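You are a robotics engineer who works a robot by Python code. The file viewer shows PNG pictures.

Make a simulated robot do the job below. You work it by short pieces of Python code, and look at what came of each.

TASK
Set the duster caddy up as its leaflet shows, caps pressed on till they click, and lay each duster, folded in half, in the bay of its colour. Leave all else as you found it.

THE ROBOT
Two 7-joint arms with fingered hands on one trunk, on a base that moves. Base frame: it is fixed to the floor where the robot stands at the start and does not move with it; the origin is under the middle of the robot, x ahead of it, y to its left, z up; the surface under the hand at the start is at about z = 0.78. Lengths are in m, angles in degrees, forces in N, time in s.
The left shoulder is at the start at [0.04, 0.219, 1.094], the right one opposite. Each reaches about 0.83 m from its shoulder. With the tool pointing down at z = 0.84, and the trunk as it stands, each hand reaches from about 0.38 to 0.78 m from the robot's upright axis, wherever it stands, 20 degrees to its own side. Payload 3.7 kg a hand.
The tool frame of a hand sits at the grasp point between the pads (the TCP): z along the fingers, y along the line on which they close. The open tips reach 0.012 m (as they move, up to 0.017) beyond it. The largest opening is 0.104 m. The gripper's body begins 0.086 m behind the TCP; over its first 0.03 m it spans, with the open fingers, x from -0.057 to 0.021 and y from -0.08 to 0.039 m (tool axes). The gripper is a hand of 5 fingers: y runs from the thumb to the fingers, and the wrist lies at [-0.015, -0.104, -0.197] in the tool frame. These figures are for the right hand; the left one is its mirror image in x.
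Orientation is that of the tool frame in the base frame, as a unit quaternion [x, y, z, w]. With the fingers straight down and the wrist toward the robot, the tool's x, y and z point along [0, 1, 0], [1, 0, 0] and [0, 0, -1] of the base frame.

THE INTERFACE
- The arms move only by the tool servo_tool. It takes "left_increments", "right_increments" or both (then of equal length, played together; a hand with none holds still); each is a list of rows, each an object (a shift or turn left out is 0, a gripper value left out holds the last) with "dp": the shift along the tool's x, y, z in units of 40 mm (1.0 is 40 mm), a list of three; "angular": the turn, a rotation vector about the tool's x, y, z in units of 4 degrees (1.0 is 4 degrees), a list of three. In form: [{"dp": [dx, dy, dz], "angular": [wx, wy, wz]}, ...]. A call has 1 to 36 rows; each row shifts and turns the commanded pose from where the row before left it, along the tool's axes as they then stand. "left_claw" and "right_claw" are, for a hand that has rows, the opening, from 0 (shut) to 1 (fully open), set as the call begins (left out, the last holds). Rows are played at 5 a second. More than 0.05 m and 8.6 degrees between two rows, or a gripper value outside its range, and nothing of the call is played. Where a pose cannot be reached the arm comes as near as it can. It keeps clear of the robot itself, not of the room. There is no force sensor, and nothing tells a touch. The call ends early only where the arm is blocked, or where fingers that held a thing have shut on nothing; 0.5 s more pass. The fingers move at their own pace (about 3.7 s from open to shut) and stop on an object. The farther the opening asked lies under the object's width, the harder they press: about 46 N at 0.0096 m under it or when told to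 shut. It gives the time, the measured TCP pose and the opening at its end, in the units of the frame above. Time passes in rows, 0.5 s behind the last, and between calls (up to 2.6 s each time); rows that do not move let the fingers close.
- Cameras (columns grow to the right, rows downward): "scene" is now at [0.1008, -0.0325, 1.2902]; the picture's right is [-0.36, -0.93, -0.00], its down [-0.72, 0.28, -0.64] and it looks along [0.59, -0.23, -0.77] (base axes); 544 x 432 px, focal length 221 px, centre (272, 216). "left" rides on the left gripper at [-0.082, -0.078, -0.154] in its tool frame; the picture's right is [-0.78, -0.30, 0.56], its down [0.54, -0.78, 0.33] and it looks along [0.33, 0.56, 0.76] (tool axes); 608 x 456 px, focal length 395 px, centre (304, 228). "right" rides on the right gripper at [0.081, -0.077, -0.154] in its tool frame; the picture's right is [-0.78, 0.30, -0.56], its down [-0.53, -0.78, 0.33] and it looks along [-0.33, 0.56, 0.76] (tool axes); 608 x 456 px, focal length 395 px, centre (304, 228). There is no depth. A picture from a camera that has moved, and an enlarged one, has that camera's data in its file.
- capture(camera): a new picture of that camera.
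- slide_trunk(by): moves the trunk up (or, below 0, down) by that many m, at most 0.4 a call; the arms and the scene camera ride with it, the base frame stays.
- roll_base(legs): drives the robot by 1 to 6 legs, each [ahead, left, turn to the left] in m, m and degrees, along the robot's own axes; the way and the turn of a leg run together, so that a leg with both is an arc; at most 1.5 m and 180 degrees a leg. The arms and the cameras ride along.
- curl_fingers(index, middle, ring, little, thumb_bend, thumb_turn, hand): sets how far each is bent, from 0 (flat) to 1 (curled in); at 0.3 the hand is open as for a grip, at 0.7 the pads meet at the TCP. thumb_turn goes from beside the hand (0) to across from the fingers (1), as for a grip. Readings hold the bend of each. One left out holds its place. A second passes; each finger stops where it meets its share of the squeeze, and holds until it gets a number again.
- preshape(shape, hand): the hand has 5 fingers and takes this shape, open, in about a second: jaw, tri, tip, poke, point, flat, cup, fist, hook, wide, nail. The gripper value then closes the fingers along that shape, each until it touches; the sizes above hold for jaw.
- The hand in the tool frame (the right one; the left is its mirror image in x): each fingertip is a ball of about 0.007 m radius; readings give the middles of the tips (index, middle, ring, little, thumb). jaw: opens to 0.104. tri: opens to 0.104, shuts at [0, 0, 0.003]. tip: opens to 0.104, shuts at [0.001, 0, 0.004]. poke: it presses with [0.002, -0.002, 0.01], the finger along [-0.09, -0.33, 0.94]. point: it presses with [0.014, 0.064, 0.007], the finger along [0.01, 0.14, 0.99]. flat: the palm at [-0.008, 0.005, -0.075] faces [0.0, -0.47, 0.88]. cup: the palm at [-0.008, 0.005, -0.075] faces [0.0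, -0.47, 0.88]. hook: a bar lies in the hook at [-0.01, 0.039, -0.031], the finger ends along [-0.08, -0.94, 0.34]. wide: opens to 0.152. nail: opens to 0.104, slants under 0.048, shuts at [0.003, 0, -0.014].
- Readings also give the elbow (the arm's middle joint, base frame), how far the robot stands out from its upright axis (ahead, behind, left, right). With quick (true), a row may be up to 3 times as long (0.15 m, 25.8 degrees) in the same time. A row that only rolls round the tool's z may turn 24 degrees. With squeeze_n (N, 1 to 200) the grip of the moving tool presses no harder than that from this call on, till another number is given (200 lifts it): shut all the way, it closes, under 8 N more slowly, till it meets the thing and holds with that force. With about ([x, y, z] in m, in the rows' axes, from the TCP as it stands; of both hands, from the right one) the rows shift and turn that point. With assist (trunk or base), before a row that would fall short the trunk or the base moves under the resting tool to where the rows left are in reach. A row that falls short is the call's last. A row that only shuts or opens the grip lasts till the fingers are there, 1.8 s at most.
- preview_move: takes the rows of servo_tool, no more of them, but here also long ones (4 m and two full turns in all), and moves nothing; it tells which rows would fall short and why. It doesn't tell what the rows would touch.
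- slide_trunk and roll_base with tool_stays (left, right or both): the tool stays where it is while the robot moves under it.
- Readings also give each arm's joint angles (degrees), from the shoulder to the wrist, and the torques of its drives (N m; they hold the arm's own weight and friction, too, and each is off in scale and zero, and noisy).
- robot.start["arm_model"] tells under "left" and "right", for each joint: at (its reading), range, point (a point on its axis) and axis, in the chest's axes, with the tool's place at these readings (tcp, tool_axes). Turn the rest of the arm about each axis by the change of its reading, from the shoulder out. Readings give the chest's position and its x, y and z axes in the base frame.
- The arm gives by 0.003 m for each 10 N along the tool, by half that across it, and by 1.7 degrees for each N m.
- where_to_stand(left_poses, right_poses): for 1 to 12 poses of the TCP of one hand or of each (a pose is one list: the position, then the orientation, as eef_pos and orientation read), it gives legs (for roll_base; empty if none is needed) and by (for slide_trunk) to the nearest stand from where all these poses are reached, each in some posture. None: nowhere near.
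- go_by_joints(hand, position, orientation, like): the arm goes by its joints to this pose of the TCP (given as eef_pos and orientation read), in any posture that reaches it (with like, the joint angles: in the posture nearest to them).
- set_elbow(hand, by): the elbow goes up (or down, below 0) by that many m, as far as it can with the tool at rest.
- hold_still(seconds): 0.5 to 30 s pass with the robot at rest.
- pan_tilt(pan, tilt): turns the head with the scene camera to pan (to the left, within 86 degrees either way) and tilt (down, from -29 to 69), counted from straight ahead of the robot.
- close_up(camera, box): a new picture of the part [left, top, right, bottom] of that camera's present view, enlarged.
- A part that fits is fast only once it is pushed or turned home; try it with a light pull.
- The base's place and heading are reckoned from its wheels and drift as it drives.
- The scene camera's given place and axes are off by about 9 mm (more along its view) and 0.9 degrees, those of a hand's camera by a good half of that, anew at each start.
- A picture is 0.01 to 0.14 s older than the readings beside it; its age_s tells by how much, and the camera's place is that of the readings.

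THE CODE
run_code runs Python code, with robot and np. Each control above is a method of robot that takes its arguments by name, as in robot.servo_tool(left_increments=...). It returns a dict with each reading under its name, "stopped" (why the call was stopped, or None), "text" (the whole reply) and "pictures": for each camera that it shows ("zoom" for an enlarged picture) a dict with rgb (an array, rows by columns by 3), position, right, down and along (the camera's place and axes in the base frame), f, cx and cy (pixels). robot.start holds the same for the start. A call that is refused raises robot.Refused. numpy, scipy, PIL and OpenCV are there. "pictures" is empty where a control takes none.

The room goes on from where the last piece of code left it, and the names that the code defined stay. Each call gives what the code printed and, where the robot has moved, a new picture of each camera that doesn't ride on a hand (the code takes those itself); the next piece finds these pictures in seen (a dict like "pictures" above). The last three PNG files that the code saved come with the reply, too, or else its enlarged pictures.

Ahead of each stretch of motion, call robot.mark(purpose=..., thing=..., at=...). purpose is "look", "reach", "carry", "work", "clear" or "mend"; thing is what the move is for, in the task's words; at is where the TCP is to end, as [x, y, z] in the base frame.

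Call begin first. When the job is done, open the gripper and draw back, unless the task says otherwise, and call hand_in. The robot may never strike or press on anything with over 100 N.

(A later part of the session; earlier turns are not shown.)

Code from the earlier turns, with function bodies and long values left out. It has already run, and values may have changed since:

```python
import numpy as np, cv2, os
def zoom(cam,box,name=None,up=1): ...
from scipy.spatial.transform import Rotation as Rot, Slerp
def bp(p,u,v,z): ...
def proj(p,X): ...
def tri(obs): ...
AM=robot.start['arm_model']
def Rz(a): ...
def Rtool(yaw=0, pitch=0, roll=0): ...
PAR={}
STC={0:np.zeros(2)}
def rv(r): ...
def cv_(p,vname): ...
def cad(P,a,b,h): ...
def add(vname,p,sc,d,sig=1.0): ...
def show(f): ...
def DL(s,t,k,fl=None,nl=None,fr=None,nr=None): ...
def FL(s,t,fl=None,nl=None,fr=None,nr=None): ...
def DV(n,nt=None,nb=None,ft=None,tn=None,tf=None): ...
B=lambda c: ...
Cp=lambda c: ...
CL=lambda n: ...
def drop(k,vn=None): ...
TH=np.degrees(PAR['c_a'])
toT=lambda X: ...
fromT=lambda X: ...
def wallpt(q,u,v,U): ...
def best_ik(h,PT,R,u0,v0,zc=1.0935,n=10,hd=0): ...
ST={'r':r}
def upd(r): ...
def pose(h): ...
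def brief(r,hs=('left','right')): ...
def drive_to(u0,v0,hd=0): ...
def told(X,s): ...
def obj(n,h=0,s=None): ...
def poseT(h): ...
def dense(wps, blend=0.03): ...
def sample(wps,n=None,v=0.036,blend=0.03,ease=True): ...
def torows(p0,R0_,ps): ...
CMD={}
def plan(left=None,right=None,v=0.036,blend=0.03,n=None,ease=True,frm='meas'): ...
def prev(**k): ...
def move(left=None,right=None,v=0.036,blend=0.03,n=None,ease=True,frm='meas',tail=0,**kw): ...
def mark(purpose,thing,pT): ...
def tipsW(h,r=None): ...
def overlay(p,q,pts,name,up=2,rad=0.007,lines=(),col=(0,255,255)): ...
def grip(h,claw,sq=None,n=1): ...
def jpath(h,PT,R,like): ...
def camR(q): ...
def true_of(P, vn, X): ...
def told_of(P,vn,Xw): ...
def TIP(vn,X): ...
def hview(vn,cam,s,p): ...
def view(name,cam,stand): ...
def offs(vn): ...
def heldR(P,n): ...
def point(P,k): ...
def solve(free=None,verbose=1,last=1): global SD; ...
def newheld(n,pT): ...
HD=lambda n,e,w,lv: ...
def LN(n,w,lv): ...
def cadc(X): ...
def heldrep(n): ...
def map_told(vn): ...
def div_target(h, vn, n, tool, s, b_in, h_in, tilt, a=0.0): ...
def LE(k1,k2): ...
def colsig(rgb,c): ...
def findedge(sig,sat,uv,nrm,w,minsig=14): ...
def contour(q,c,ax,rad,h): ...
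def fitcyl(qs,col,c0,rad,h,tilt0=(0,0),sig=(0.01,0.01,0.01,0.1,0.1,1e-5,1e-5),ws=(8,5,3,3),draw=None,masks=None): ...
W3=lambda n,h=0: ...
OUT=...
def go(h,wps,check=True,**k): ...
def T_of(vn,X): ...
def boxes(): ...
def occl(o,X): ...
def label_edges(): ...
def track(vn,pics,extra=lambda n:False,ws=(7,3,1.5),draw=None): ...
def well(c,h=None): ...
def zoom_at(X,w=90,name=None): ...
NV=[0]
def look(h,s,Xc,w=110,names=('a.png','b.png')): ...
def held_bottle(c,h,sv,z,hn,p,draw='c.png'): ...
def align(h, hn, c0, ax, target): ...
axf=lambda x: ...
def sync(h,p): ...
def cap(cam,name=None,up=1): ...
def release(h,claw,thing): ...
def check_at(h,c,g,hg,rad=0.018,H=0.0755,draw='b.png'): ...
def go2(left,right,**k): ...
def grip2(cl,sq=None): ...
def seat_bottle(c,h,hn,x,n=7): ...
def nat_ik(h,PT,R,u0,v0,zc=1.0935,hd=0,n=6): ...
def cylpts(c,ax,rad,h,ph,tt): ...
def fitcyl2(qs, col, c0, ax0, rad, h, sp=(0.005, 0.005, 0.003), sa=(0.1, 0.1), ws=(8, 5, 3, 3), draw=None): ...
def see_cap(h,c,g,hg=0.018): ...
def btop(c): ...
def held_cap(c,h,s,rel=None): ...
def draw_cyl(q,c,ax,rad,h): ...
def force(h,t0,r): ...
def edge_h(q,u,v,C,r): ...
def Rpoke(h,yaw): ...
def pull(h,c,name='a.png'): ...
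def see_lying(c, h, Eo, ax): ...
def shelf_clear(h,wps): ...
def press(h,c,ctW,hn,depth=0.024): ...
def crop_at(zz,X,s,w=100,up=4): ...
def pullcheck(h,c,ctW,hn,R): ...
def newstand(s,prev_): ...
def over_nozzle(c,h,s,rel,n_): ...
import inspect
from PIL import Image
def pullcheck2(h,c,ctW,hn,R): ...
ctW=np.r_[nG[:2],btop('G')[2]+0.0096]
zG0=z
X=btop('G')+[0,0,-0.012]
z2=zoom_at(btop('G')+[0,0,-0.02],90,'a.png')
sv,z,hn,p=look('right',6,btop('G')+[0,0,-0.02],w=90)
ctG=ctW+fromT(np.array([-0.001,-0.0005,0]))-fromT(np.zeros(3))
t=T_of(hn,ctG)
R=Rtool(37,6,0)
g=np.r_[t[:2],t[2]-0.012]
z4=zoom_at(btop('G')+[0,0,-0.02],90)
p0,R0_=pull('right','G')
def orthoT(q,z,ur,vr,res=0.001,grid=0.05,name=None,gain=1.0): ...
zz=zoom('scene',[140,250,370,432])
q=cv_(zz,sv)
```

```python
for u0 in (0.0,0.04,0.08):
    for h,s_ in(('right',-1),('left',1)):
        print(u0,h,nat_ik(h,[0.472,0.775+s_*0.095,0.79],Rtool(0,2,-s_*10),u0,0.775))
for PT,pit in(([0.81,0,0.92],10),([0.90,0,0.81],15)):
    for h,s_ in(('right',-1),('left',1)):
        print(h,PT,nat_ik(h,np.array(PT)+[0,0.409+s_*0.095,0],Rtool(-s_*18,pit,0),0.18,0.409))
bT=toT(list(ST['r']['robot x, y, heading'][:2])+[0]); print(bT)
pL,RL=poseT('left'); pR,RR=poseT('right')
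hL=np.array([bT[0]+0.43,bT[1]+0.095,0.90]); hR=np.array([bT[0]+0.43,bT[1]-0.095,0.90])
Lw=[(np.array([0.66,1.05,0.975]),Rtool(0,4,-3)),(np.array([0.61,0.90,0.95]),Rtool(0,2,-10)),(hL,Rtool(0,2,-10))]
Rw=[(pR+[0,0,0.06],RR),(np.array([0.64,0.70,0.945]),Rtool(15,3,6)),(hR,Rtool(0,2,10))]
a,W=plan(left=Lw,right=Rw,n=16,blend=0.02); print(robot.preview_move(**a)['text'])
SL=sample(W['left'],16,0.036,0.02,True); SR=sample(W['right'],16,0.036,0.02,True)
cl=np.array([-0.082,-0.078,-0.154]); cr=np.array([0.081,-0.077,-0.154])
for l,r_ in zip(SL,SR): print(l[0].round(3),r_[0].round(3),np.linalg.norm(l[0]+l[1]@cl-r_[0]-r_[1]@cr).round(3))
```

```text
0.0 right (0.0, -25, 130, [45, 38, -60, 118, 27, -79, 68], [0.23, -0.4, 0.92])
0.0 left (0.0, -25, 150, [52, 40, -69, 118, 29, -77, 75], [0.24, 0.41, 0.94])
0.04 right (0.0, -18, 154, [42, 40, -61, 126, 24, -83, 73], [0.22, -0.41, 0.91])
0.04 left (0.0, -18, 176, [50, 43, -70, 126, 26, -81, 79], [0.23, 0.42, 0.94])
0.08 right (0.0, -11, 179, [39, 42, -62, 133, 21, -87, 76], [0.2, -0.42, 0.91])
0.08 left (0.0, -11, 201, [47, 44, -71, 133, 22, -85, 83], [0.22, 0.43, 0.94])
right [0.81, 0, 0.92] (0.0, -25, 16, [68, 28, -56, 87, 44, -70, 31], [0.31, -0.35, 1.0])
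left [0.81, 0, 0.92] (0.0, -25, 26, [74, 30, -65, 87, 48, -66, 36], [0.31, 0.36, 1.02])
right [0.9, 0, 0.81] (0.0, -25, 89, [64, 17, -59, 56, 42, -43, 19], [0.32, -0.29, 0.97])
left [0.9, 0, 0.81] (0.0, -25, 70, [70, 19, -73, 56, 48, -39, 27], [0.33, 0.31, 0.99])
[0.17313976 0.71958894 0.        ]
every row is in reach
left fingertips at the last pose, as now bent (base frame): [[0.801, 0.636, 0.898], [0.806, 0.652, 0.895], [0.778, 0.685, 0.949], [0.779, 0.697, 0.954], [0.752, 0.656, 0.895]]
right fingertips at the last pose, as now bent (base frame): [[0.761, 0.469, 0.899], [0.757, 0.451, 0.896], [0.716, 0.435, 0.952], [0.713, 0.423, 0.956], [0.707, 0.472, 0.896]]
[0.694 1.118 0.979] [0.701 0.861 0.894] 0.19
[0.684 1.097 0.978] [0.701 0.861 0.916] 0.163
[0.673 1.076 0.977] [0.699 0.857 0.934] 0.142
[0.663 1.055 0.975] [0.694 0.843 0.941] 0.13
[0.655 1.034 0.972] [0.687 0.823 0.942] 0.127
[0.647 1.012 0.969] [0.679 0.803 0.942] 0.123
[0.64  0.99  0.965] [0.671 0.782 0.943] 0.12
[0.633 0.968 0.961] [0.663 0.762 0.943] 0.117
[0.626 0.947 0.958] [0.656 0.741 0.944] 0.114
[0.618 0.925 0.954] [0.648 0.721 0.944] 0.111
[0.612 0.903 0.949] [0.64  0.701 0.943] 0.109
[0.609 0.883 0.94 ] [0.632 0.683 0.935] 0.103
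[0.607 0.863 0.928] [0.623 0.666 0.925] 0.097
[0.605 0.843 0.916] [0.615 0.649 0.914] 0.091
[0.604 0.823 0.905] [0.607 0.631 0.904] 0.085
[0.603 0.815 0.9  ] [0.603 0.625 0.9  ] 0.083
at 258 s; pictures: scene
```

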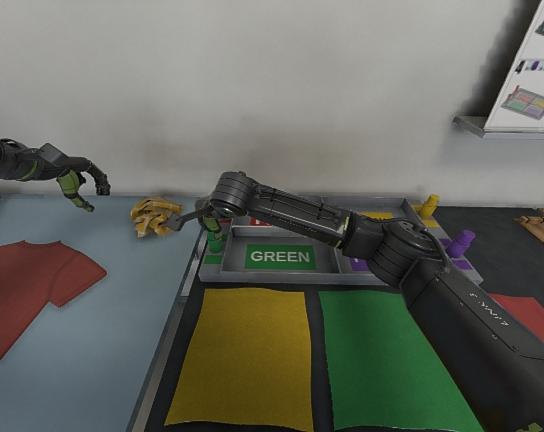

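```python
hL=np.array([bT[0]+0.44,bT[1]+0.095,0.905]); hR=np.array([bT[0]+0.44,bT[1]-0.095,0.905])
Lw=[(np.array([0.66,1.05,0.975]),Rtool(0,4,-3)),(np.array([0.615,0.90,0.95]),Rtool(0,2,-10)),(hL,Rtool(0,2,-10))]
Rw=[(pR+[0,0,0.06],RR),(np.array([0.64,0.70,0.945]),Rtool(15,3,6)),(hR,Rtool(0,2,10))]
mark('clear','green cap',hR)
r=go2(Lw,Rw,n=16,blend=0.02)
mark('reach','yellow duster',[0.46,0.775,0.905])
r=drive_to(0.01,0.765)
for h in('left','right'):
    r=upd(robot.preshape(shape='tip',hand=h)); print(h,r[h+'_fingertips'],r[h+'_opening'])
brief(r)
ps=cap('scene'); zz=zoom('scene',[150,200,400,400],'a.png'); cap('left','b.png'); cap('right','c.png')
```

```text
clear 0.171 every row is in reach
t 262.4 stopped None base [0.3371, 0.6589, -13.8] chest z 1.0919
left T [0.6137 0.8143 0.9041] ypr [ 0.4  1.8 -9.6] open 0.0382 q [63.1, 40.6, -59.4, 129.1, 44.1, -94.8, 76.1] elb [0.44 1.13 0.99]
right T [0.6133 0.6244 0.905 ] ypr [ 0.4  1.8 10.2] open 0.038 q [68.2, 41.5, -65.1, 128.4, 46.2, -90.7, 78.6] elb [0.44 0.3  1.01]
  err left [ 0.6 -0.3 -0.9] mm [0.4 0.2 0.4] deg
  err right [ 0.1 -0.2  0. ] mm [0.2 0.2 0.4] deg
t 264.3 stopped None base [0.1864, 0.7419, -14.2] chest z 1.0917
left T [0.4531 0.8586 0.9047] ypr [ 0.1  2.  -9.6] open 0.0382 q [63.1, 40.6, -59.4, 129.1, 44.0, -94.8, 76.1] elb [0.28 1.17 0.99]
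right T [0.4521 0.6684 0.9057] ypr [ 0.3  1.9 10. ] open 0.038 q [68.2, 41.6, -65.1, 128.5, 46.3, -90.7, 78.5] elb [0.28 0.34 1.01]
base T [0.007 0.765 0.   ]
left [[-0.0014, 0.058, 0.0023], [0.0089, -0.0033, -0.0446], [0.0244, -0.0071, -0.0554], [0.0357, -0.008, -0.0615], [0.0002, -0.059, 0.0001]] 0.0907
right [[0.0001, 0.0582, 0.0025], [-0.0092, -0.0029, -0.0444], [-0.0237, -0.0077, -0.0562], [-0.0365, -0.0074, -0.0624], [0.0007, -0.0596, 0.002]] 0.097
t 266.2 stopped None base [0.1862, 0.742, -14.2] chest z 1.0918
left T [0.4541 0.8583 0.9042] ypr [ 0.1  2.  -9.6] open 0.0896 q [63.1, 40.6, -59.4, 129.0, 44.0, -94.7, 76.1] elb [0.28 1.17 0.99]
right T [0.4529 0.668  0.9052] ypr [ 0.3  1.9 10.1] open 0.097 q [68.2, 41.5, -65.1, 128.4, 46.3, -90.7, 78.5] elb [0.28 0.34 1.01]
at 267 s; pictures: scene, a.png, b.png, c.png
```

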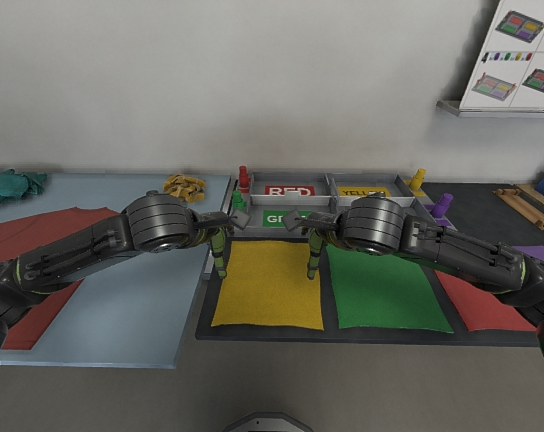

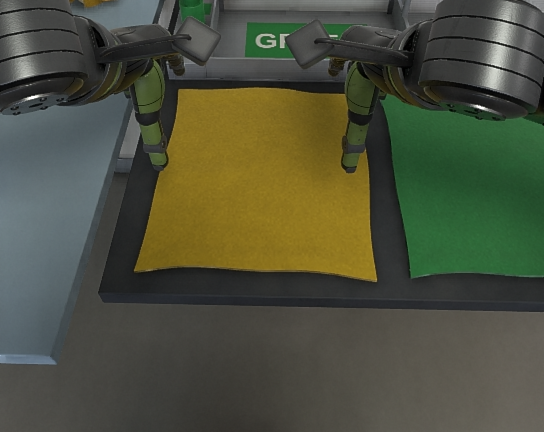

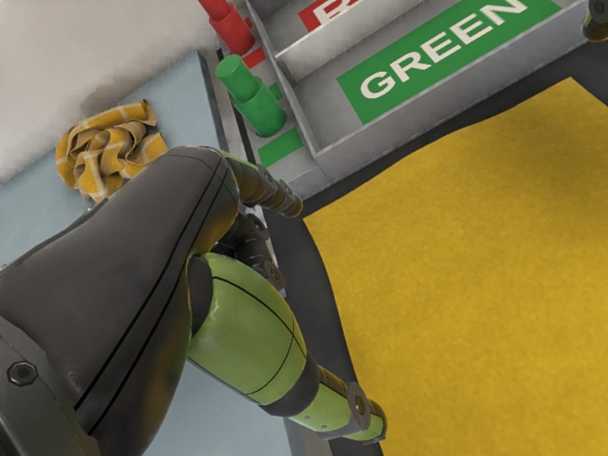

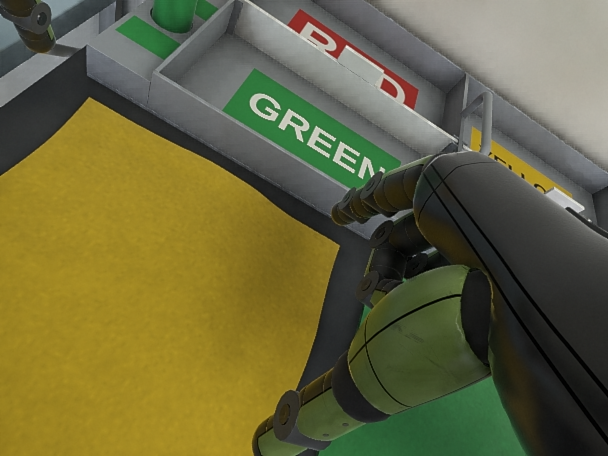

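```python
STC[7]=np.array(ST['r']['robot x, y, heading'][:2]); newstand(7,6)
NV[0]+=1; sv='S%dn'%NV[0]; view(sv,'scene',7)
zs=[zoom('scene',[220,155,340,250]),zoom('scene',[320,155,460,266])]
track(sv,zs,extra=lambda n:n.startswith('s7_'),ws=(14,7,3,1.5))
print({k:round(v,4) for k,v in PAR.items() if k.startswith('s7_') or k.startswith('s6_')})
HN={}
for h in('left','right'):
    NV[0]+=1; HN[h]='H%dn'%NV[0]; p=cap(h); hview(HN[h],h,7,p); track(HN[h],[p]); print(h,offs(HN[h]))
zz=zoom('scene',[195,225,340,340]); q=cv_(zz,sv)
orthoT(q,0.785,(0.30,0.66),(0.58,0.96),0.0005,name='a.png',gain=1.4);
```

```text
S31n 55 rms 0.95 [(('LN', ('DL', 1, 1, 1, -1, 1), ('DL', 1, 1, 1, 1, 1 | S31n 42 rms 0.40 []
{'s6_x': 0.0121, 's6_y': 0.0096, 's6_a': 0.0099, 's7_x': 0.0102, 's7_y': 0.0102, 's7_a': 0.0109}
H32n 55 rms 0.81 [(('LN', ('DL', 1, -1, 1, -1, 1), ('DL', 1, -1, 1, 1,
left [ 0.1 -2.9 -0.9]
H33n 46 rms 0.44 [(('LN', ('FL', 1, -1, 1, -1), ('FL', 1, -1, -1, -1),
right [-0.6  6.9  2.5]
at 271 s; pictures: a.png
```

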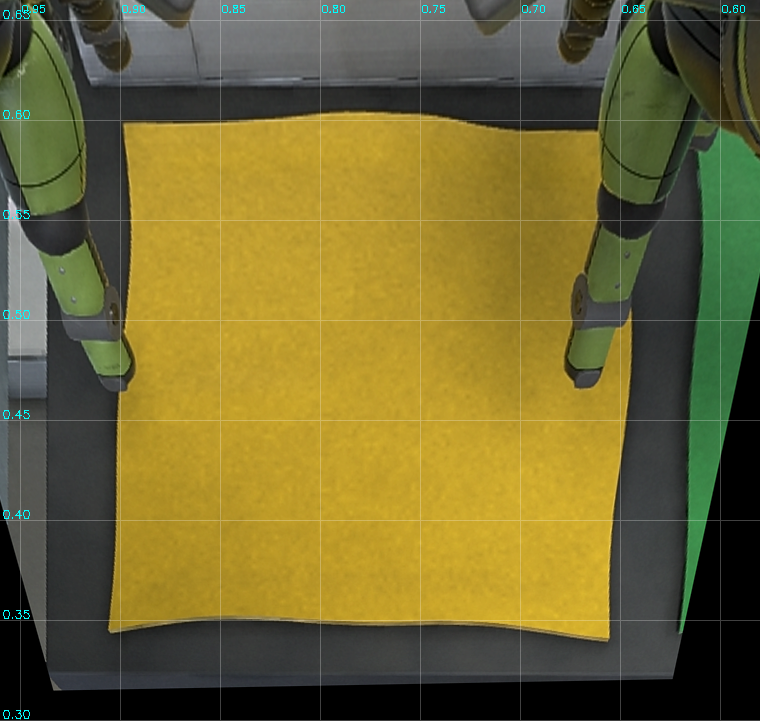

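```python
def pinch_pts(C,half=0.095):
    FL,NL,NR,FR=[np.array(c,float) for c in C]; a=(FL+NL)/2; b=(FR+NR)/2; m=(a+b)/2; d=(a-b)/np.linalg.norm(a-b)
    return m+half*d,m-half*d,np.degrees(np.arctan2(-d[0],d[1]))
CY=[(0.598,0.898),(0.344,0.905),(0.340,0.656),(0.594,0.648)]
a_,b_,yw=pinch_pts(CY); print(a_,b_,yw)
gL=T_of(HN['left'],fromT(np.r_[a_,0.792])); gR=T_of(HN['right'],fromT(np.r_[b_,0.792])); print(gL,gR)
gL[2]=0.7925; gR[2]=0.791
RLp,RRp=Rtool(yw,2,-10),Rtool(yw,2,10)
mark('reach','yellow duster',(gL+gR)/2)
t0={h:ST['r'][h+'_joint torques'] for h in('left','right')}
pL,RL=poseT('left'); pR,RR=poseT('right')
def desc(p,R,g,Rg,zs):
    out=[]
    for z in zs:
        f=np.clip((p[2]-z)/(p[2]-g[2]-0.02),0,1); f=f*f*(3-2*f)
        Rr=(Rot.from_rotvec((Rot.from_matrix(Rg)*Rot.from_matrix(R).inv()).as_rotvec()*f)*Rot.from_matrix(R)).as_matrix()
        out.append((np.r_[p[:2]+(g[:2]-p[:2])*f,z],Rr))
    return out
fr=np.array([0.07,0.2,0.35,0.5,0.64,0.76,0.85,0.92,0.965,1.0])
WL=desc(pL,RL,gL,RLp,pL[2]+(gL[2]-pL[2])*fr); WR=desc(pR,RR,gR,RRp,pR[2]+(gR[2]-pR[2])*fr)
A=dict(left_increments=torows(pL,RL,WL),right_increments=torows(pR,RR,WR)); print(robot.preview_move(**A)['text'].split('\n')[0])
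r=upd(robot.servo_tool(**A,left_claw=0.38,right_claw=0.38,squeeze_n=20)); brief(r); CMD['left']=WL[-1]; CMD['right']=WR[-1]
for h in('left','right'): print(h,((poseT(h)[0]-CMD[h][0])*1000).round(1),np.array(r[h+'_fingertips'])[[0,4]].tolist(),tipsW(h)[[0,4],2].round(4))
zoom('scene',[195,215,340,330],'a.png',1.5); cap('left','b.png',1.5); cap('right','c.png',1.5);
```

```text
[0.47052285 0.87173779] [0.46747715 0.68176221] -0.9184909244782336
[0.46398305 0.85781792 0.7929264 ] [0.45870584 0.65738032 0.78965023]
every row is in reach
t 274.0 stopped None base [0.1862, 0.742, -14.2] chest z 1.092
left T [0.4636 0.8579 0.7937] ypr [-1.   1.9 -9.9] open 0.0401 q [49.6, 42.1, -66.2, 122.6, 28.4, -79.2, 74.4] elb [0.25 1.18 0.94]
right T [0.4581 0.6568 0.7928] ypr [-1.   2.   9.8] open 0.04 q [55.1, 44.0, -73.4, 123.5, 29.0, -77.8, 80.2] elb [0.25 0.34 0.96]
left [-0.4  0.1  1.2] [[-0.0001, 0.0266, 0.003], [-0.0002, -0.0278, 0.003]] [0.7917 0.7898]
right [-0.6 -0.6  1.8] [[0.0005, 0.0267, 0.0036], [-0.0002, -0.0274, 0.0034]] [0.7903 0.7884]
at 274 s; pictures: scene, a.png, b.png, c.png
```

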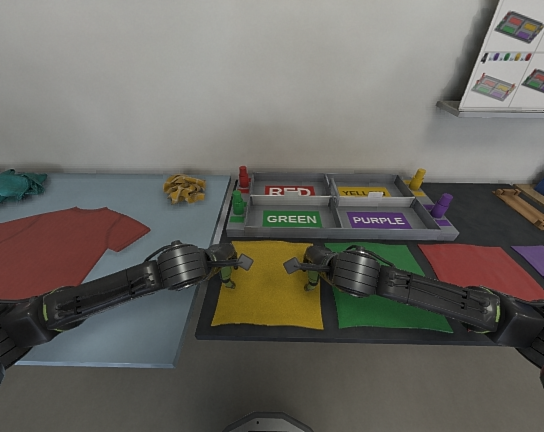

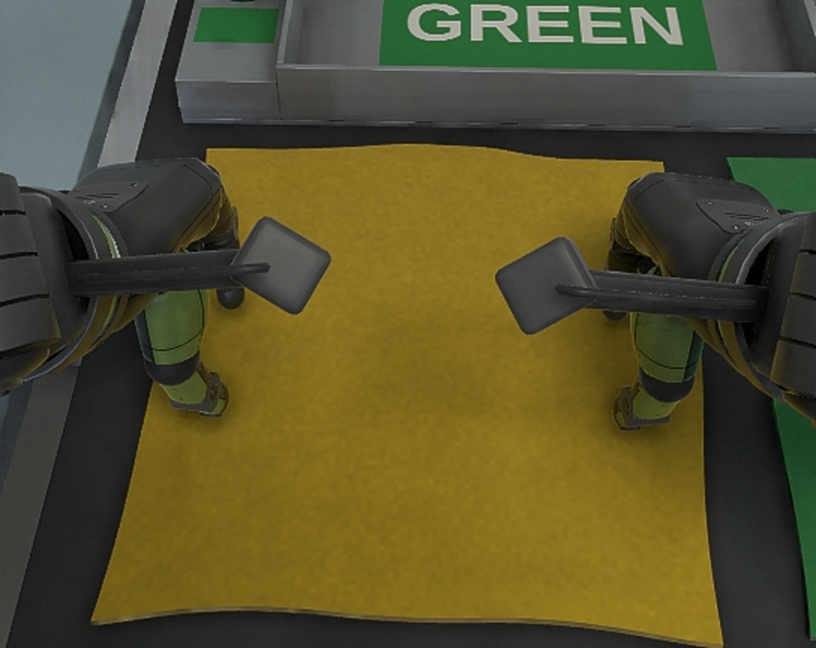

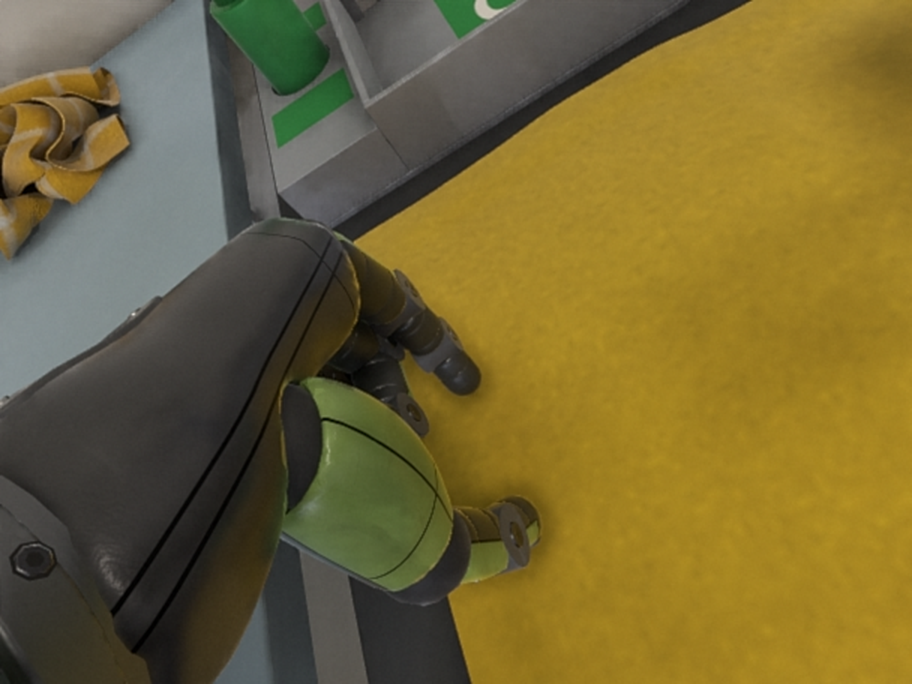

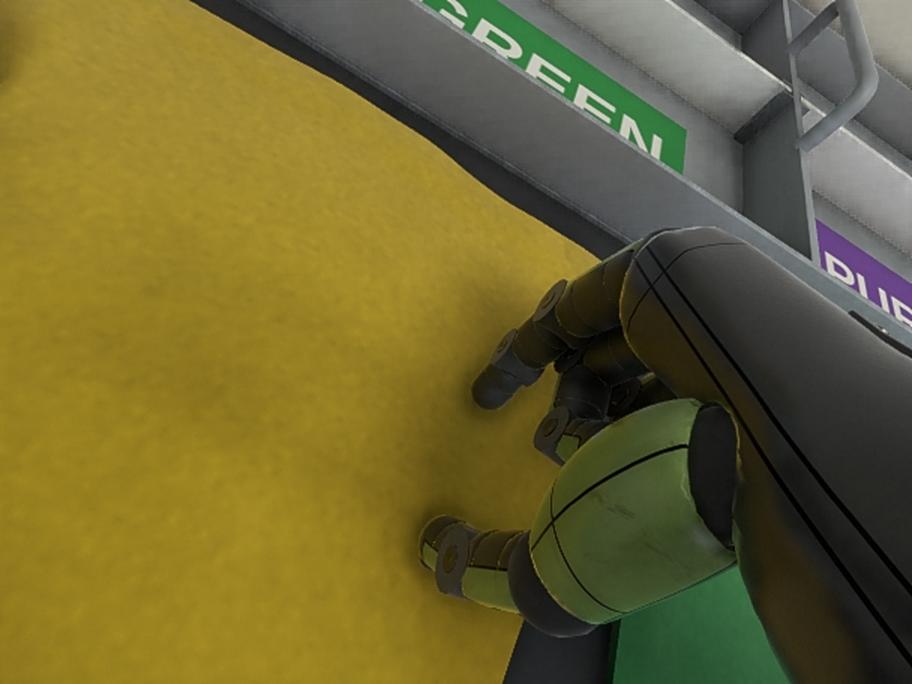

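```python
RLp,RRp=Rtool(yw,-0.3,-10),Rtool(yw,-0.3,10)
gL2=gL-[0,0,0.0025]; gR2=gR-[0,0,0.002]
mark('work','yellow duster',(gL2+gR2)/2)
r=move(left=[(gL2,RLp)],right=[(gR2,RRp)],n=1,ease=False,frm='cmd')
for h in('left','right'): print(h,tipsW(h)[[0,4],2].round(4))
r=upd(robot.servo_tool(left_increments=[{'dp':[0,0,0]}],right_increments=[{'dp':[0,0,0]}],left_claw=0.0,right_claw=0.0,squeeze_n=20)); brief(r)
for h in('left','right'): print(h,((poseT(h)[0]-CMD[h][0])*1000).round(1),np.array(r[h+'_fingertips'])[[0,4]].tolist(),tipsW(h)[[0,4],2].round(4))
zoom('scene',[195,215,340,330],'a.png',1.5); cap('left','b.png',1.5); cap('right','c.png',1.5);
```

```text
t 274.7 stopped None base [0.1862, 0.742, -14.2] chest z 1.0923
left T [0.4646 0.858  0.7928] ypr [ -1.  -0. -10.] open 0.0401 q [51.0, 41.9, -66.7, 121.3, 31.3, -79.1, 74.1] elb [0.25 1.18 0.94]
right T [0.4586 0.6564 0.7917] ypr [-1.  -0.   9.9] open 0.0409 q [55.8, 43.7, -72.9, 122.2, 32.0, -77.8, 79.1] elb [0.25 0.34 0.96]
  err left [0.6 0.2 2.8] mm [ 0.  -0.3 -0.1] deg
  err right [-0.1 -1.   2.7] mm [-0.1 -0.3 -0.1] deg
left [0.7886 0.7899]
right [0.7882 0.7891]
t 276.8 stopped None base [0.1862, 0.7421, -14.2] chest z 1.0922
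left T [0.4629 0.8576 0.7914] ypr [ -1.1  -0.2 -10. ] open 0.0131 q [50.9, 41.9, -66.8, 121.3, 31.3, -79.2, 74.2] elb [0.25 1.18 0.94]
right T [0.4574 0.6575 0.7904] ypr [-1.  -0.2  9.9] open 0.014 q [55.6, 43.6, -73.1, 122.2, 31.7, -77.8, 79.3] elb [0.25 0.34 0.96]
left [-1.1 -0.2  1.4] [[-0.0017, 0.0002, 0.0006], [-0.001, -0.0151, 0.0015]] [0.7911 0.7901]
right [-1.3  0.2  1.4] [[0.0008, 0.003, 0.0018], [0.0013, -0.0126, 0.0017]] [0.7888 0.789 ]
at 277 s; pictures: scene, a.png, b.png, c.png
```

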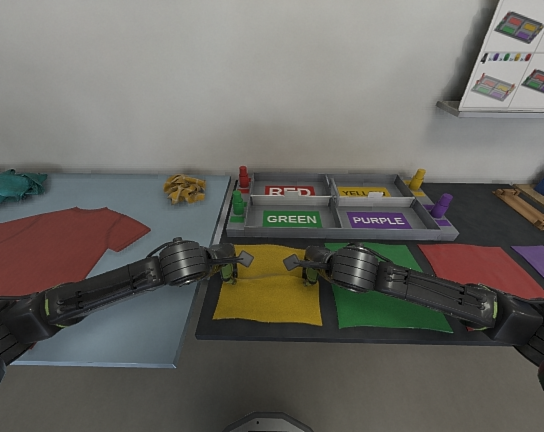

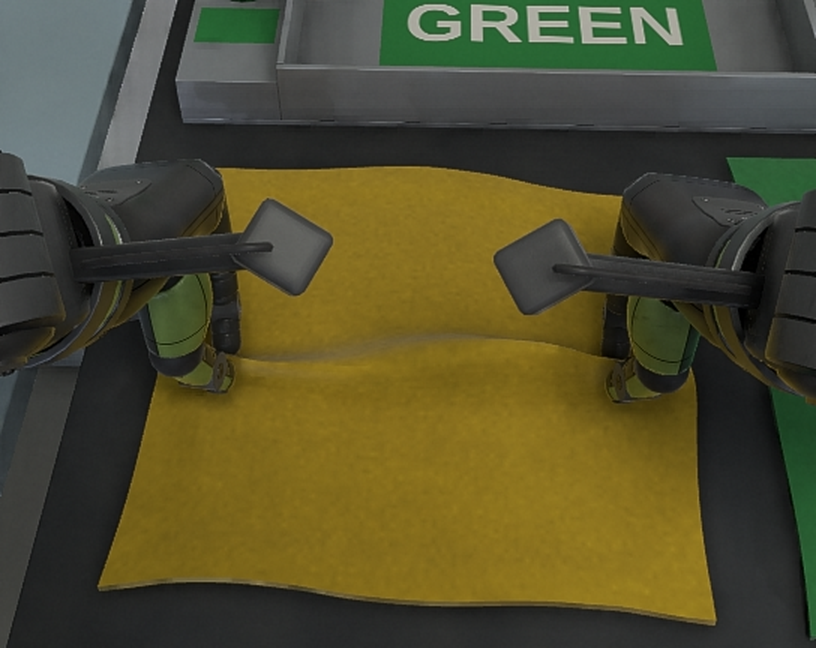

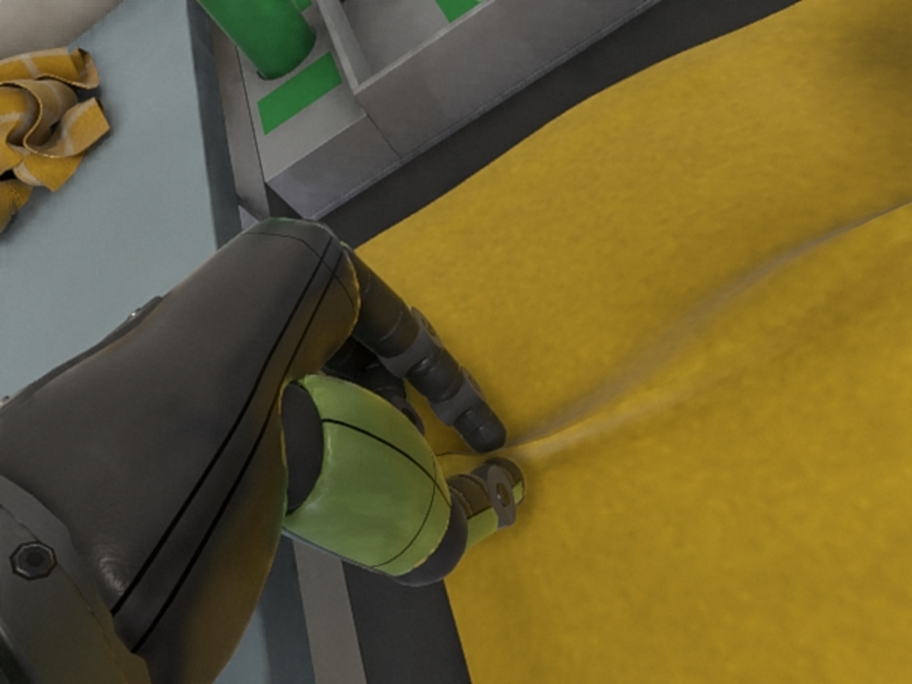

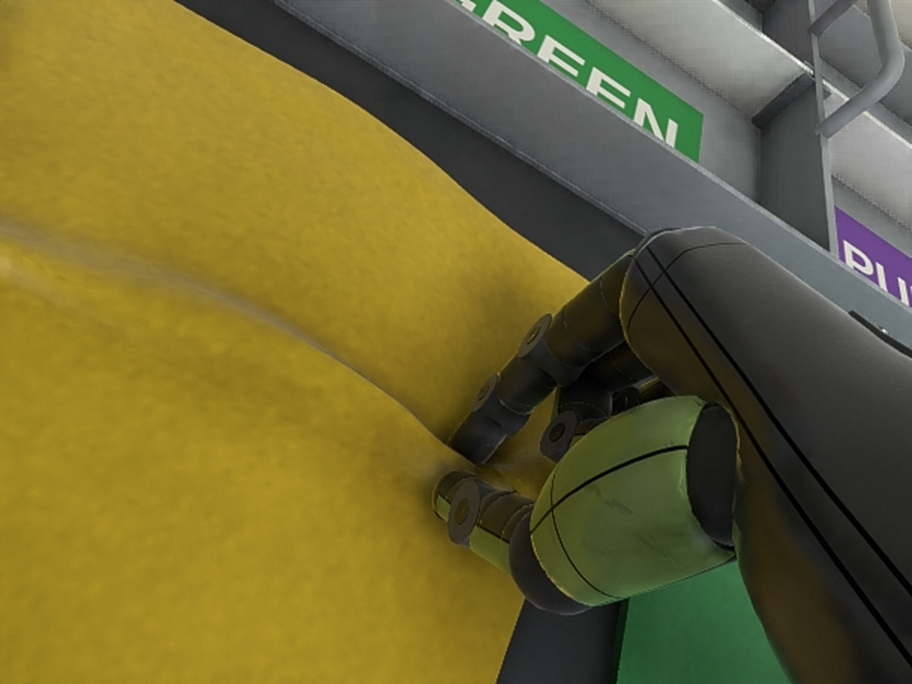

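```python
def slerp(Ra,Rb,f): return (Rot.from_rotvec((Rot.from_matrix(Rb)*Rot.from_matrix(Ra).inv()).as_rotvec()*f)*Rot.from_matrix(Ra)).as_matrix()
def sm(f): f=np.clip(f,0,1); return f*f*(3-2*f)
def play(WL,WR,frm='cmd',check=True,**kw):
    st={h:(CMD[h] if frm=='cmd' else poseT(h)) for h in('left','right')}
    A=dict(left_increments=torows(*st['left'],WL),right_increments=torows(*st['right'],WR))
    if check:
        t=robot.preview_move(**A)['text'].split('\n')[0]; print(t); assert 'every row is in reach' in t
    r=upd(robot.servo_tool(**A,**kw)); brief(r); CMD['left']=WL[-1]; CMD['right']=WR[-1]
    for h in('left','right'): print(' ',h,'err',((poseT(h)[0]-CMD[h][0])*1000).round(1),'tips',np.array(r[h+'_fingertips'])[[0,4]].tolist())
    return r
dz=np.array([0.006,0.016,0.032,0.052,0.074,0.096,0.118,0.14,0.16,0.175,0.183]); 
RL1,RR1=Rtool(-8,6,-8),Rtool(8,6,0)
def liftrows(h,R1,s_):
    p,R=CMD[h]; return [(p+[0.012*sm((d-0.10)/0.083),s_*0.002*sm(d/0.1),d],slerp(R,R1,sm((d-0.04)/0.143))) for d in dz]
WL,WR=liftrows('left',RL1,1),liftrows('right',RR1,-1)
mark('work','yellow duster',(WL[-1][0]+WR[-1][0])/2)
r=play(WL,WR)
zoom('scene',[170,170,370,330],'a.png',1.5); cap('left','b.png',1.5); cap('right','c.png',1.5);
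```

```text
every row is in reach
t 279.3 stopped None base [0.1862, 0.742, -14.2] chest z 1.0917
left T [0.4749 0.8589 0.9732] ypr [-8.1  6.  -8.1] open 0.0 q [71.5, 40.6, -54.6, 125.2, 53.0, -92.9, 64.8] elb [0.3  1.17 1.02]
right T [0.4695 0.656  0.9724] ypr [8.2 6.1 0. ] open 0.0 q [78.9, 39.4, -63.0, 125.5, 52.6, -96.3, 65.8] elb [0.3  0.35 1.05]
  left err [-1.1 -1.   0.2] tips [[-0.0027, -0.0005, 0.003], [-0.0001, -0.0153, 0.0039]]
  right err [-1.2  0.7  0.4] tips [[0.002, -0.0002, 0.0024], [0.0007, -0.0149, 0.0041]]
at 280 s; pictures: scene, a.png, b.png, c.png
```

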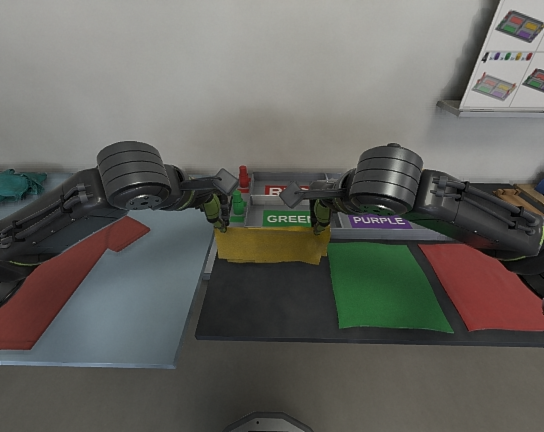

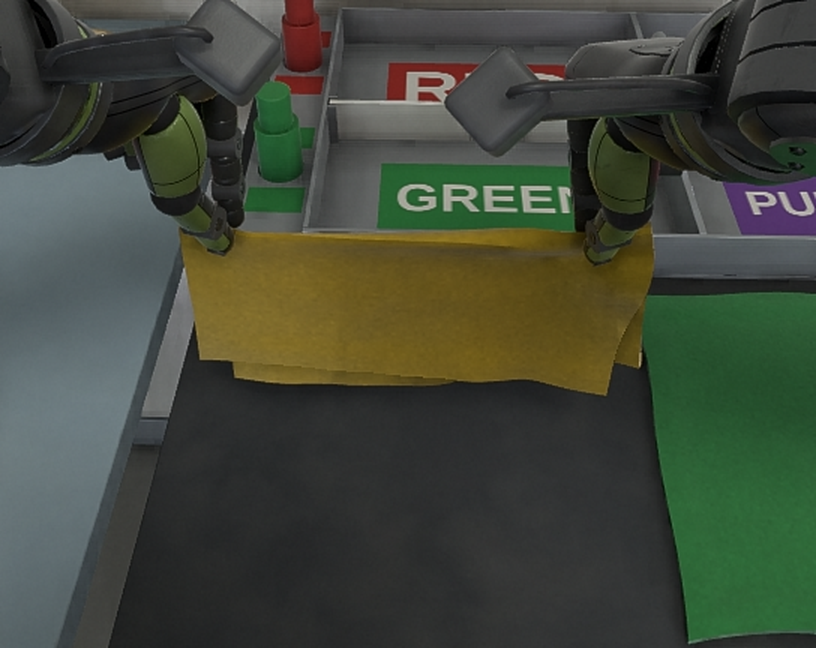

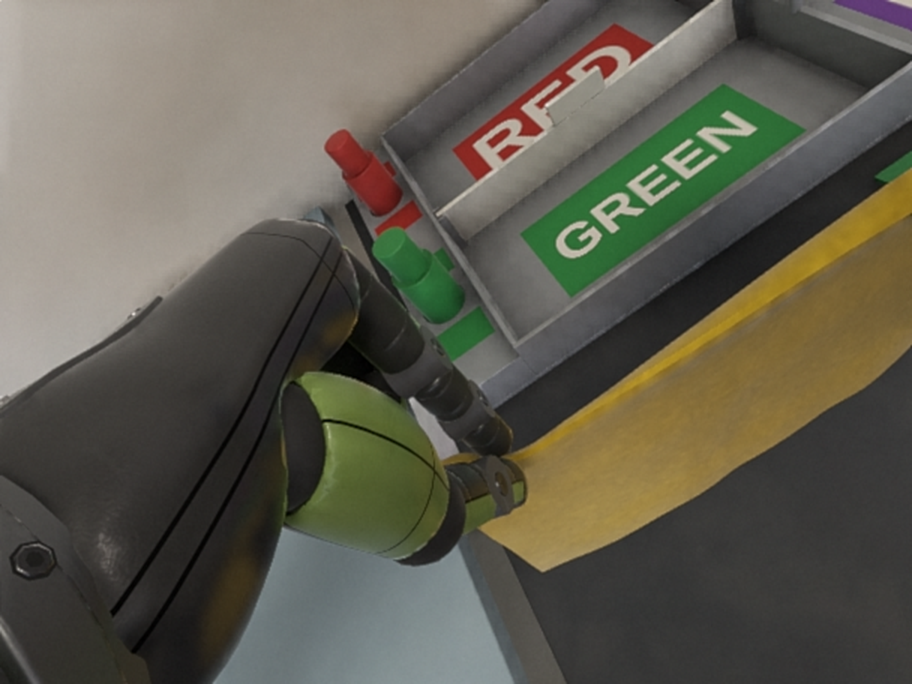

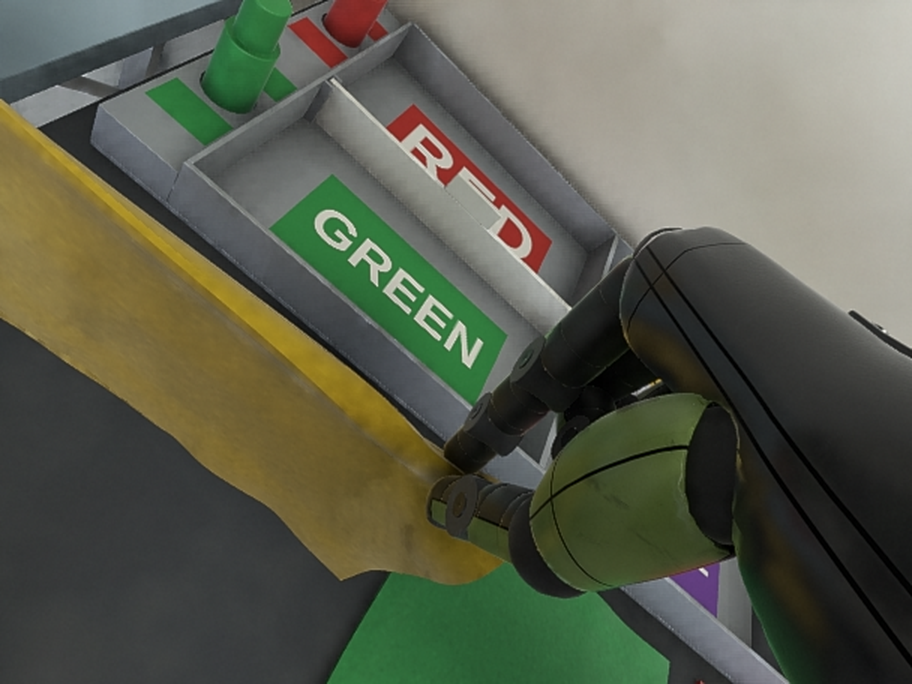

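```python
zz=zoom('scene',[170,170,370,330]); q=cv_(zz,sv); pl=cap('left'); pr=cap('right')
HN2={}
for h,p in(('left',pl),('right',pr)):
    NV[0]+=1; HN2[h]='H%dn'%NV[0]; hview(HN2[h],h,7,p); track(HN2[h],[p]); print(h,offs(HN2[h]))
ql,qr=cv_(pl,HN2['left']),cv_(pr,HN2['right'])
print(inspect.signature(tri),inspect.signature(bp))
def ray(q,uv): 
    d=np.array(q['right'])*(uv[0]-q['cx'])/q['f']+np.array(q['down'])*(uv[1]-q['cy'])/q['f']+np.array(q['along']); return np.array(q['position']),d/np.linalg.norm(d)
def tri2(obs):
    A=np.zeros((3,3)); b=np.zeros(3)
    for q_,uv in obs:
        o,d=ray(q_,uv); M=np.eye(3)-np.outer(d,d); A+=M; b+=M@o
    X=np.linalg.solve(A,b); return toT(X).round(4),[round(float(np.linalg.norm(np.cross(X-ray(q_,uv)[0],ray(q_,uv)[1])))*1000,1) for q_,uv in obs]
def on_u(q,uv,u):
    o,d=ray(q,uv); o,d=toT(o),toT(d); return (o+d*(u-o[0])/d[0]).round(4)
def on_z(q,uv,z):
    o,d=ray(q,uv); o,d=toT(o),toT(d); return (o+d*(z-o[2])/d[2]).round(4)
S=lambda x,y:(x/1.5,y/1.5)
print('NL',tri2([(q,S(199,358)),(ql,S(543,571))])); print('NR',tri2([(q,S(607,395)),(qr,S(341,579))]))
for h in('left','right'):
    pin=toT(true_of(PAR,HN2[h],tipsW(h)[[0,4]].mean(0))); print(h,'pinch',pin.round(4))
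for nm,uv in dict(FL=(234,378),FR=(641,366),NL=(199,358),NR=(607,395),TL=(181,230),TR=(652,228),TM=(420,245)).items(): print(nm,on_u(q,S(*uv),0.472))
zoom('scene',[205,215,275,270],'a.png',1.5); zoom('scene',[275,215,345,270],'b.png',1.5);
```

```text
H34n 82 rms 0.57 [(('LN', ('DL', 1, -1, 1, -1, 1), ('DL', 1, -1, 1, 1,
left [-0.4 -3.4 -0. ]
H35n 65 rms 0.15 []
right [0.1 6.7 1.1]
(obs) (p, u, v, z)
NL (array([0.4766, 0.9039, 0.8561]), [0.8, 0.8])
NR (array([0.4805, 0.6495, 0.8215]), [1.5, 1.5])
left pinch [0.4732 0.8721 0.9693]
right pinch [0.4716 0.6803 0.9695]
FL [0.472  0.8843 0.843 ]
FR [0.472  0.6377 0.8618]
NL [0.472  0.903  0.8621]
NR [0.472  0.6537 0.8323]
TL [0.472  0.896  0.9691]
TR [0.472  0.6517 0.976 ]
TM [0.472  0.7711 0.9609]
at 282 s; pictures: a.png, b.png
```

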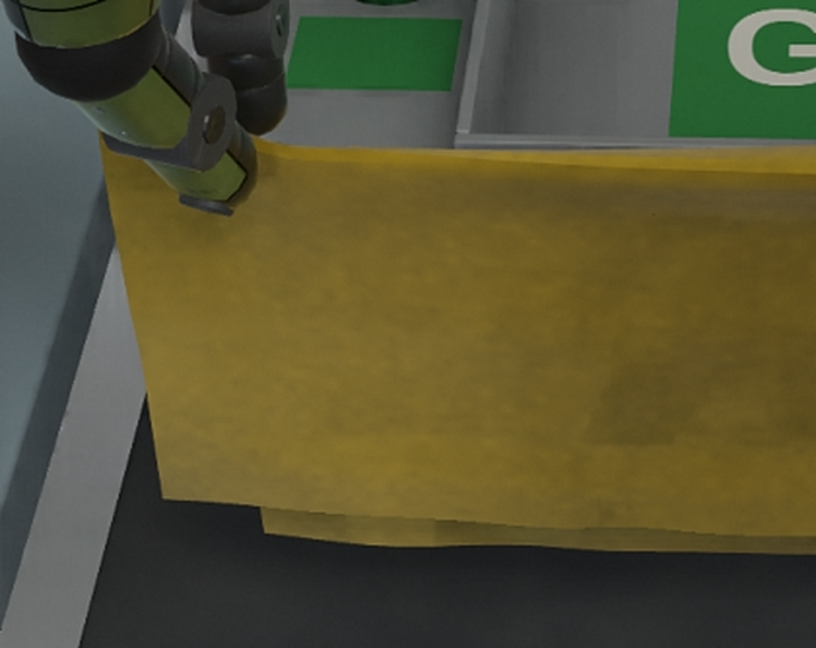

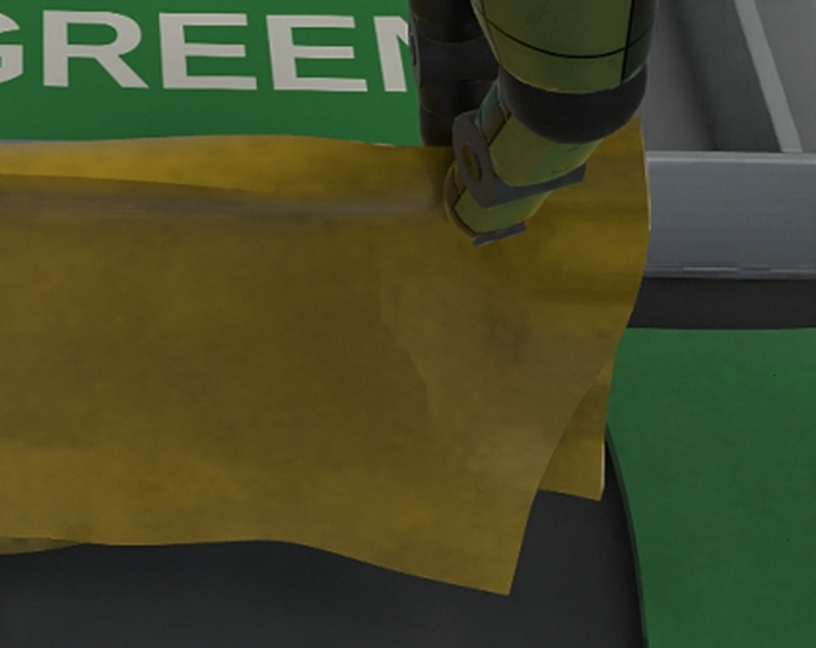

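```python
mark('carry','yellow duster',[0.64,0.40,0.973])
r=drive_to(0.175,0.398)
def localise(s,prev_,boxes,hands=True):
    STC[s]=np.array(ST['r']['robot x, y, heading'][:2]); newstand(s,prev_)
    NV[0]+=1; sv='S%dn'%NV[0]; view(sv,'scene',s)
    zs=[zoom('scene',b) for b in boxes]
    track(sv,zs,extra=lambda n:n.startswith('s%d_'%s),ws=(14,7,3,1.5))
    print({k:round(v,4) for k,v in PAR.items() if k.startswith('s%d_'%s)}); HN={}
    if hands:
        for h in('left','right'):
            NV[0]+=1; HN[h]='H%dn'%NV[0]; p=cap(h); hview(HN[h],h,s,p); track(HN[h],[p]); print(h,offs(HN[h]))
    return sv,HN
cap('left','b.png',1.5); cap('right','c.png',1.5);
```

```text
t 285.0 stopped None base [0.2639, 0.3529, -14.1] chest z 1.0914
left T [0.6414 0.5013 0.9734] ypr [-7.7  6.  -8. ] open 0.0 q [71.6, 40.6, -54.6, 125.1, 53.1, -92.9, 64.8] elb [0.46 0.82 1.02]
right T [0.6371 0.2988 0.9729] ypr [8.6 6.1 0. ] open 0.0 q [79.0, 39.3, -63.0, 125.4, 52.6, -96.4, 65.8] elb [ 0.47 -0.    1.05]
base T [0.174 0.405 0.   ]
at 286 s; pictures: scene, b.png, c.png
```

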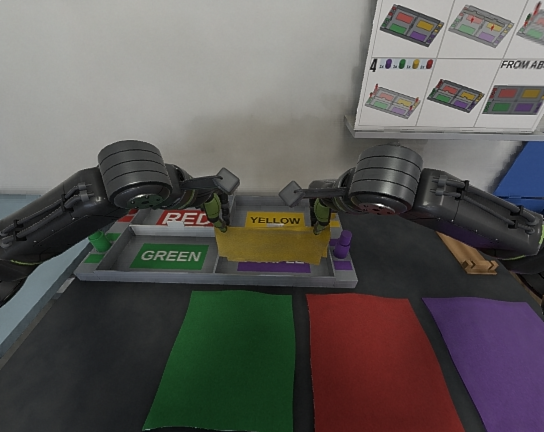

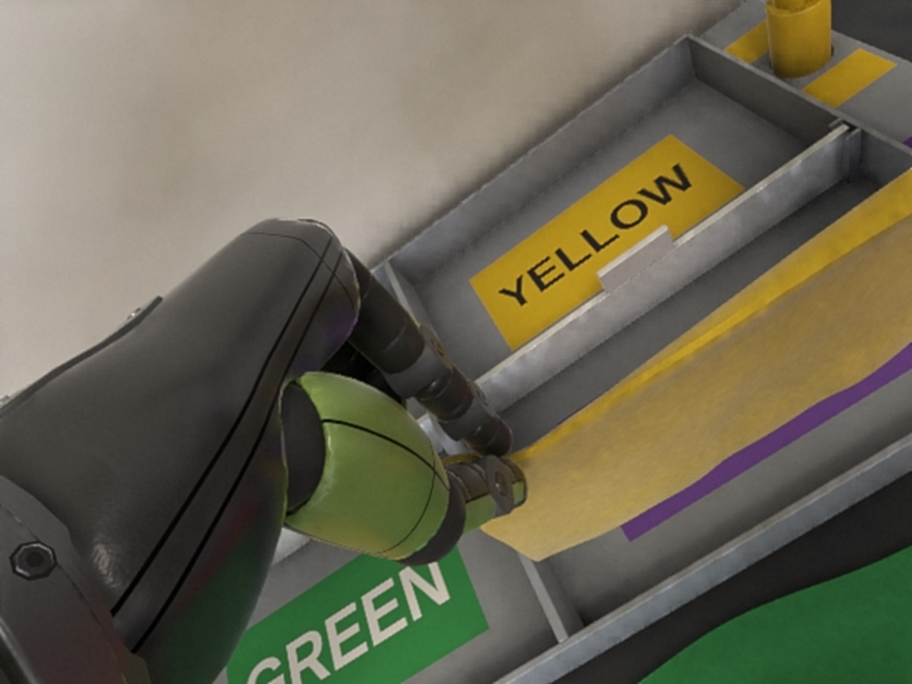

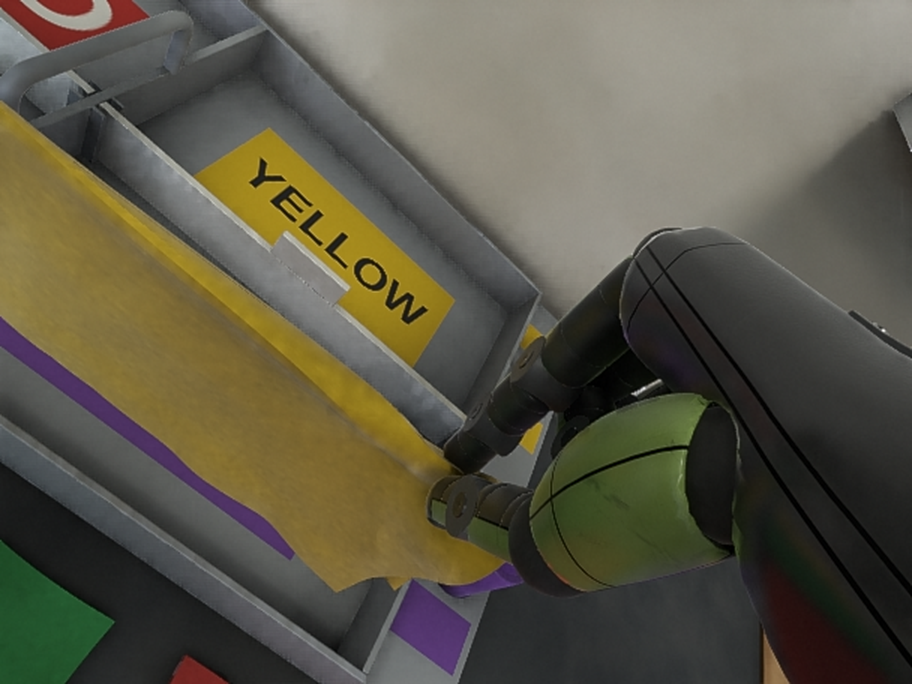

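```python
sv,HN=localise(8,7,[[70,190,220,309],[225,185,375,304]])
def pinch_rel(h): return np.array(ST['r'][h+'_fingertips'])[[0,4]].mean(0)
for h in('left','right'): print(h,toT(true_of(PAR,HN[h],tipsW(h)[[0,4]].mean(0))).round(4),pinch_rel(h))
for a in(0.002,0.162):
    for b in(-0.003,-0.298): print(toT(cad(PAR,a,b,0.003)).round(4))
print(OUT)
zoom('scene',[200,190,350,309],'a.png',1.5);
```

```text
S36n 57 rms 1.07 [(('LN', ('DL', 1, 1, -1, -1, 1), ('DL', 1, 1, -1, 1, | S36n 59 rms 0.63 [(('LN', ('DL', -1, -1, 1, -1, 1), ('DL', -1, -1, 1, 
{'s8_x': 0.0136, 's8_y': 0.0047, 's8_a': 0.0156}
H37n 53 rms 0.41 []
left [ 0.1 -3.3  1. ]
H38n 44 rms 1.86 [(('LN', ('FL', -1, 1, 1, 1), ('FL', -1, 1, 1, -1), 8
right [ 2.1  8.5 -7.8]
left [0.644  0.5119 0.9707] [-0.0014  -0.0079   0.00345]
right [0.6462 0.3229 0.9614] [ 0.00135 -0.00755  0.00325]
[0.7885 0.5546 0.785 ]
[0.7882 0.2596 0.785 ]
[0.9485 0.5544 0.785 ]
[0.9482 0.2594 0.785 ]
[[-0.024       0.057      -0.02      ]
 [-0.024       0.057      -0.05      ]
 [-0.024       0.04       -0.11      ]
 [-0.024       0.018      -0.145     ]
 [-0.024      -0.012      -0.16      ]
 [-0.024      -0.04       -0.19      ]
 [ 0.058       0.057      -0.02      ]
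 [ 0.058       0.057      -0.05      ]
 [ 0.058       0.04       -0.11      ]
 [ 0.058       0.018      -0.145     ]
 [ 0.058      -0.012      -0.16      ]
 [ 0.058      -0.04       -0.19      ]
 [ 0.075      -0.104      -0.2       ]
 [ 0.075      -0.104      -0.245     ]
 [ 0.05765481 -0.06180323 -0.2       ]
 [ 0.05765481 -0.06180323 -0.245     ]
 [ 0.01564777 -0.0440035  -0.2       ]
 [ 0.01564777 -0.0440035  -0.245     ]
 [-0.0267338  -0.06089211 -0.2       ]
 [-0.0267338  -0.06089211 -0.245     ]
 [-0.04498601 -0.10270454 -0.2       ]
 [-0.04498601 -0.10270454 -0.245     ]
 [-0.02855594 -0.14526597 -0.2       ]
 [-0.02855594 -0.14526597 -0.245     ]
 [ 0.013057   -0.16396853 -0.2       ]
 [ 0.013057   -0.16396853 -0.245     ]
 [ 0.05579333 -0.14799891 -0.2       ]
 [ 0.05579333 -0.14799891 -0.245     ]
 [ 0.07494406 -0.10659031 -0.2       ]
 [ 0.07494406 -0.10659031 -0.245     ]]
at 286 s; pictures: a.png
```

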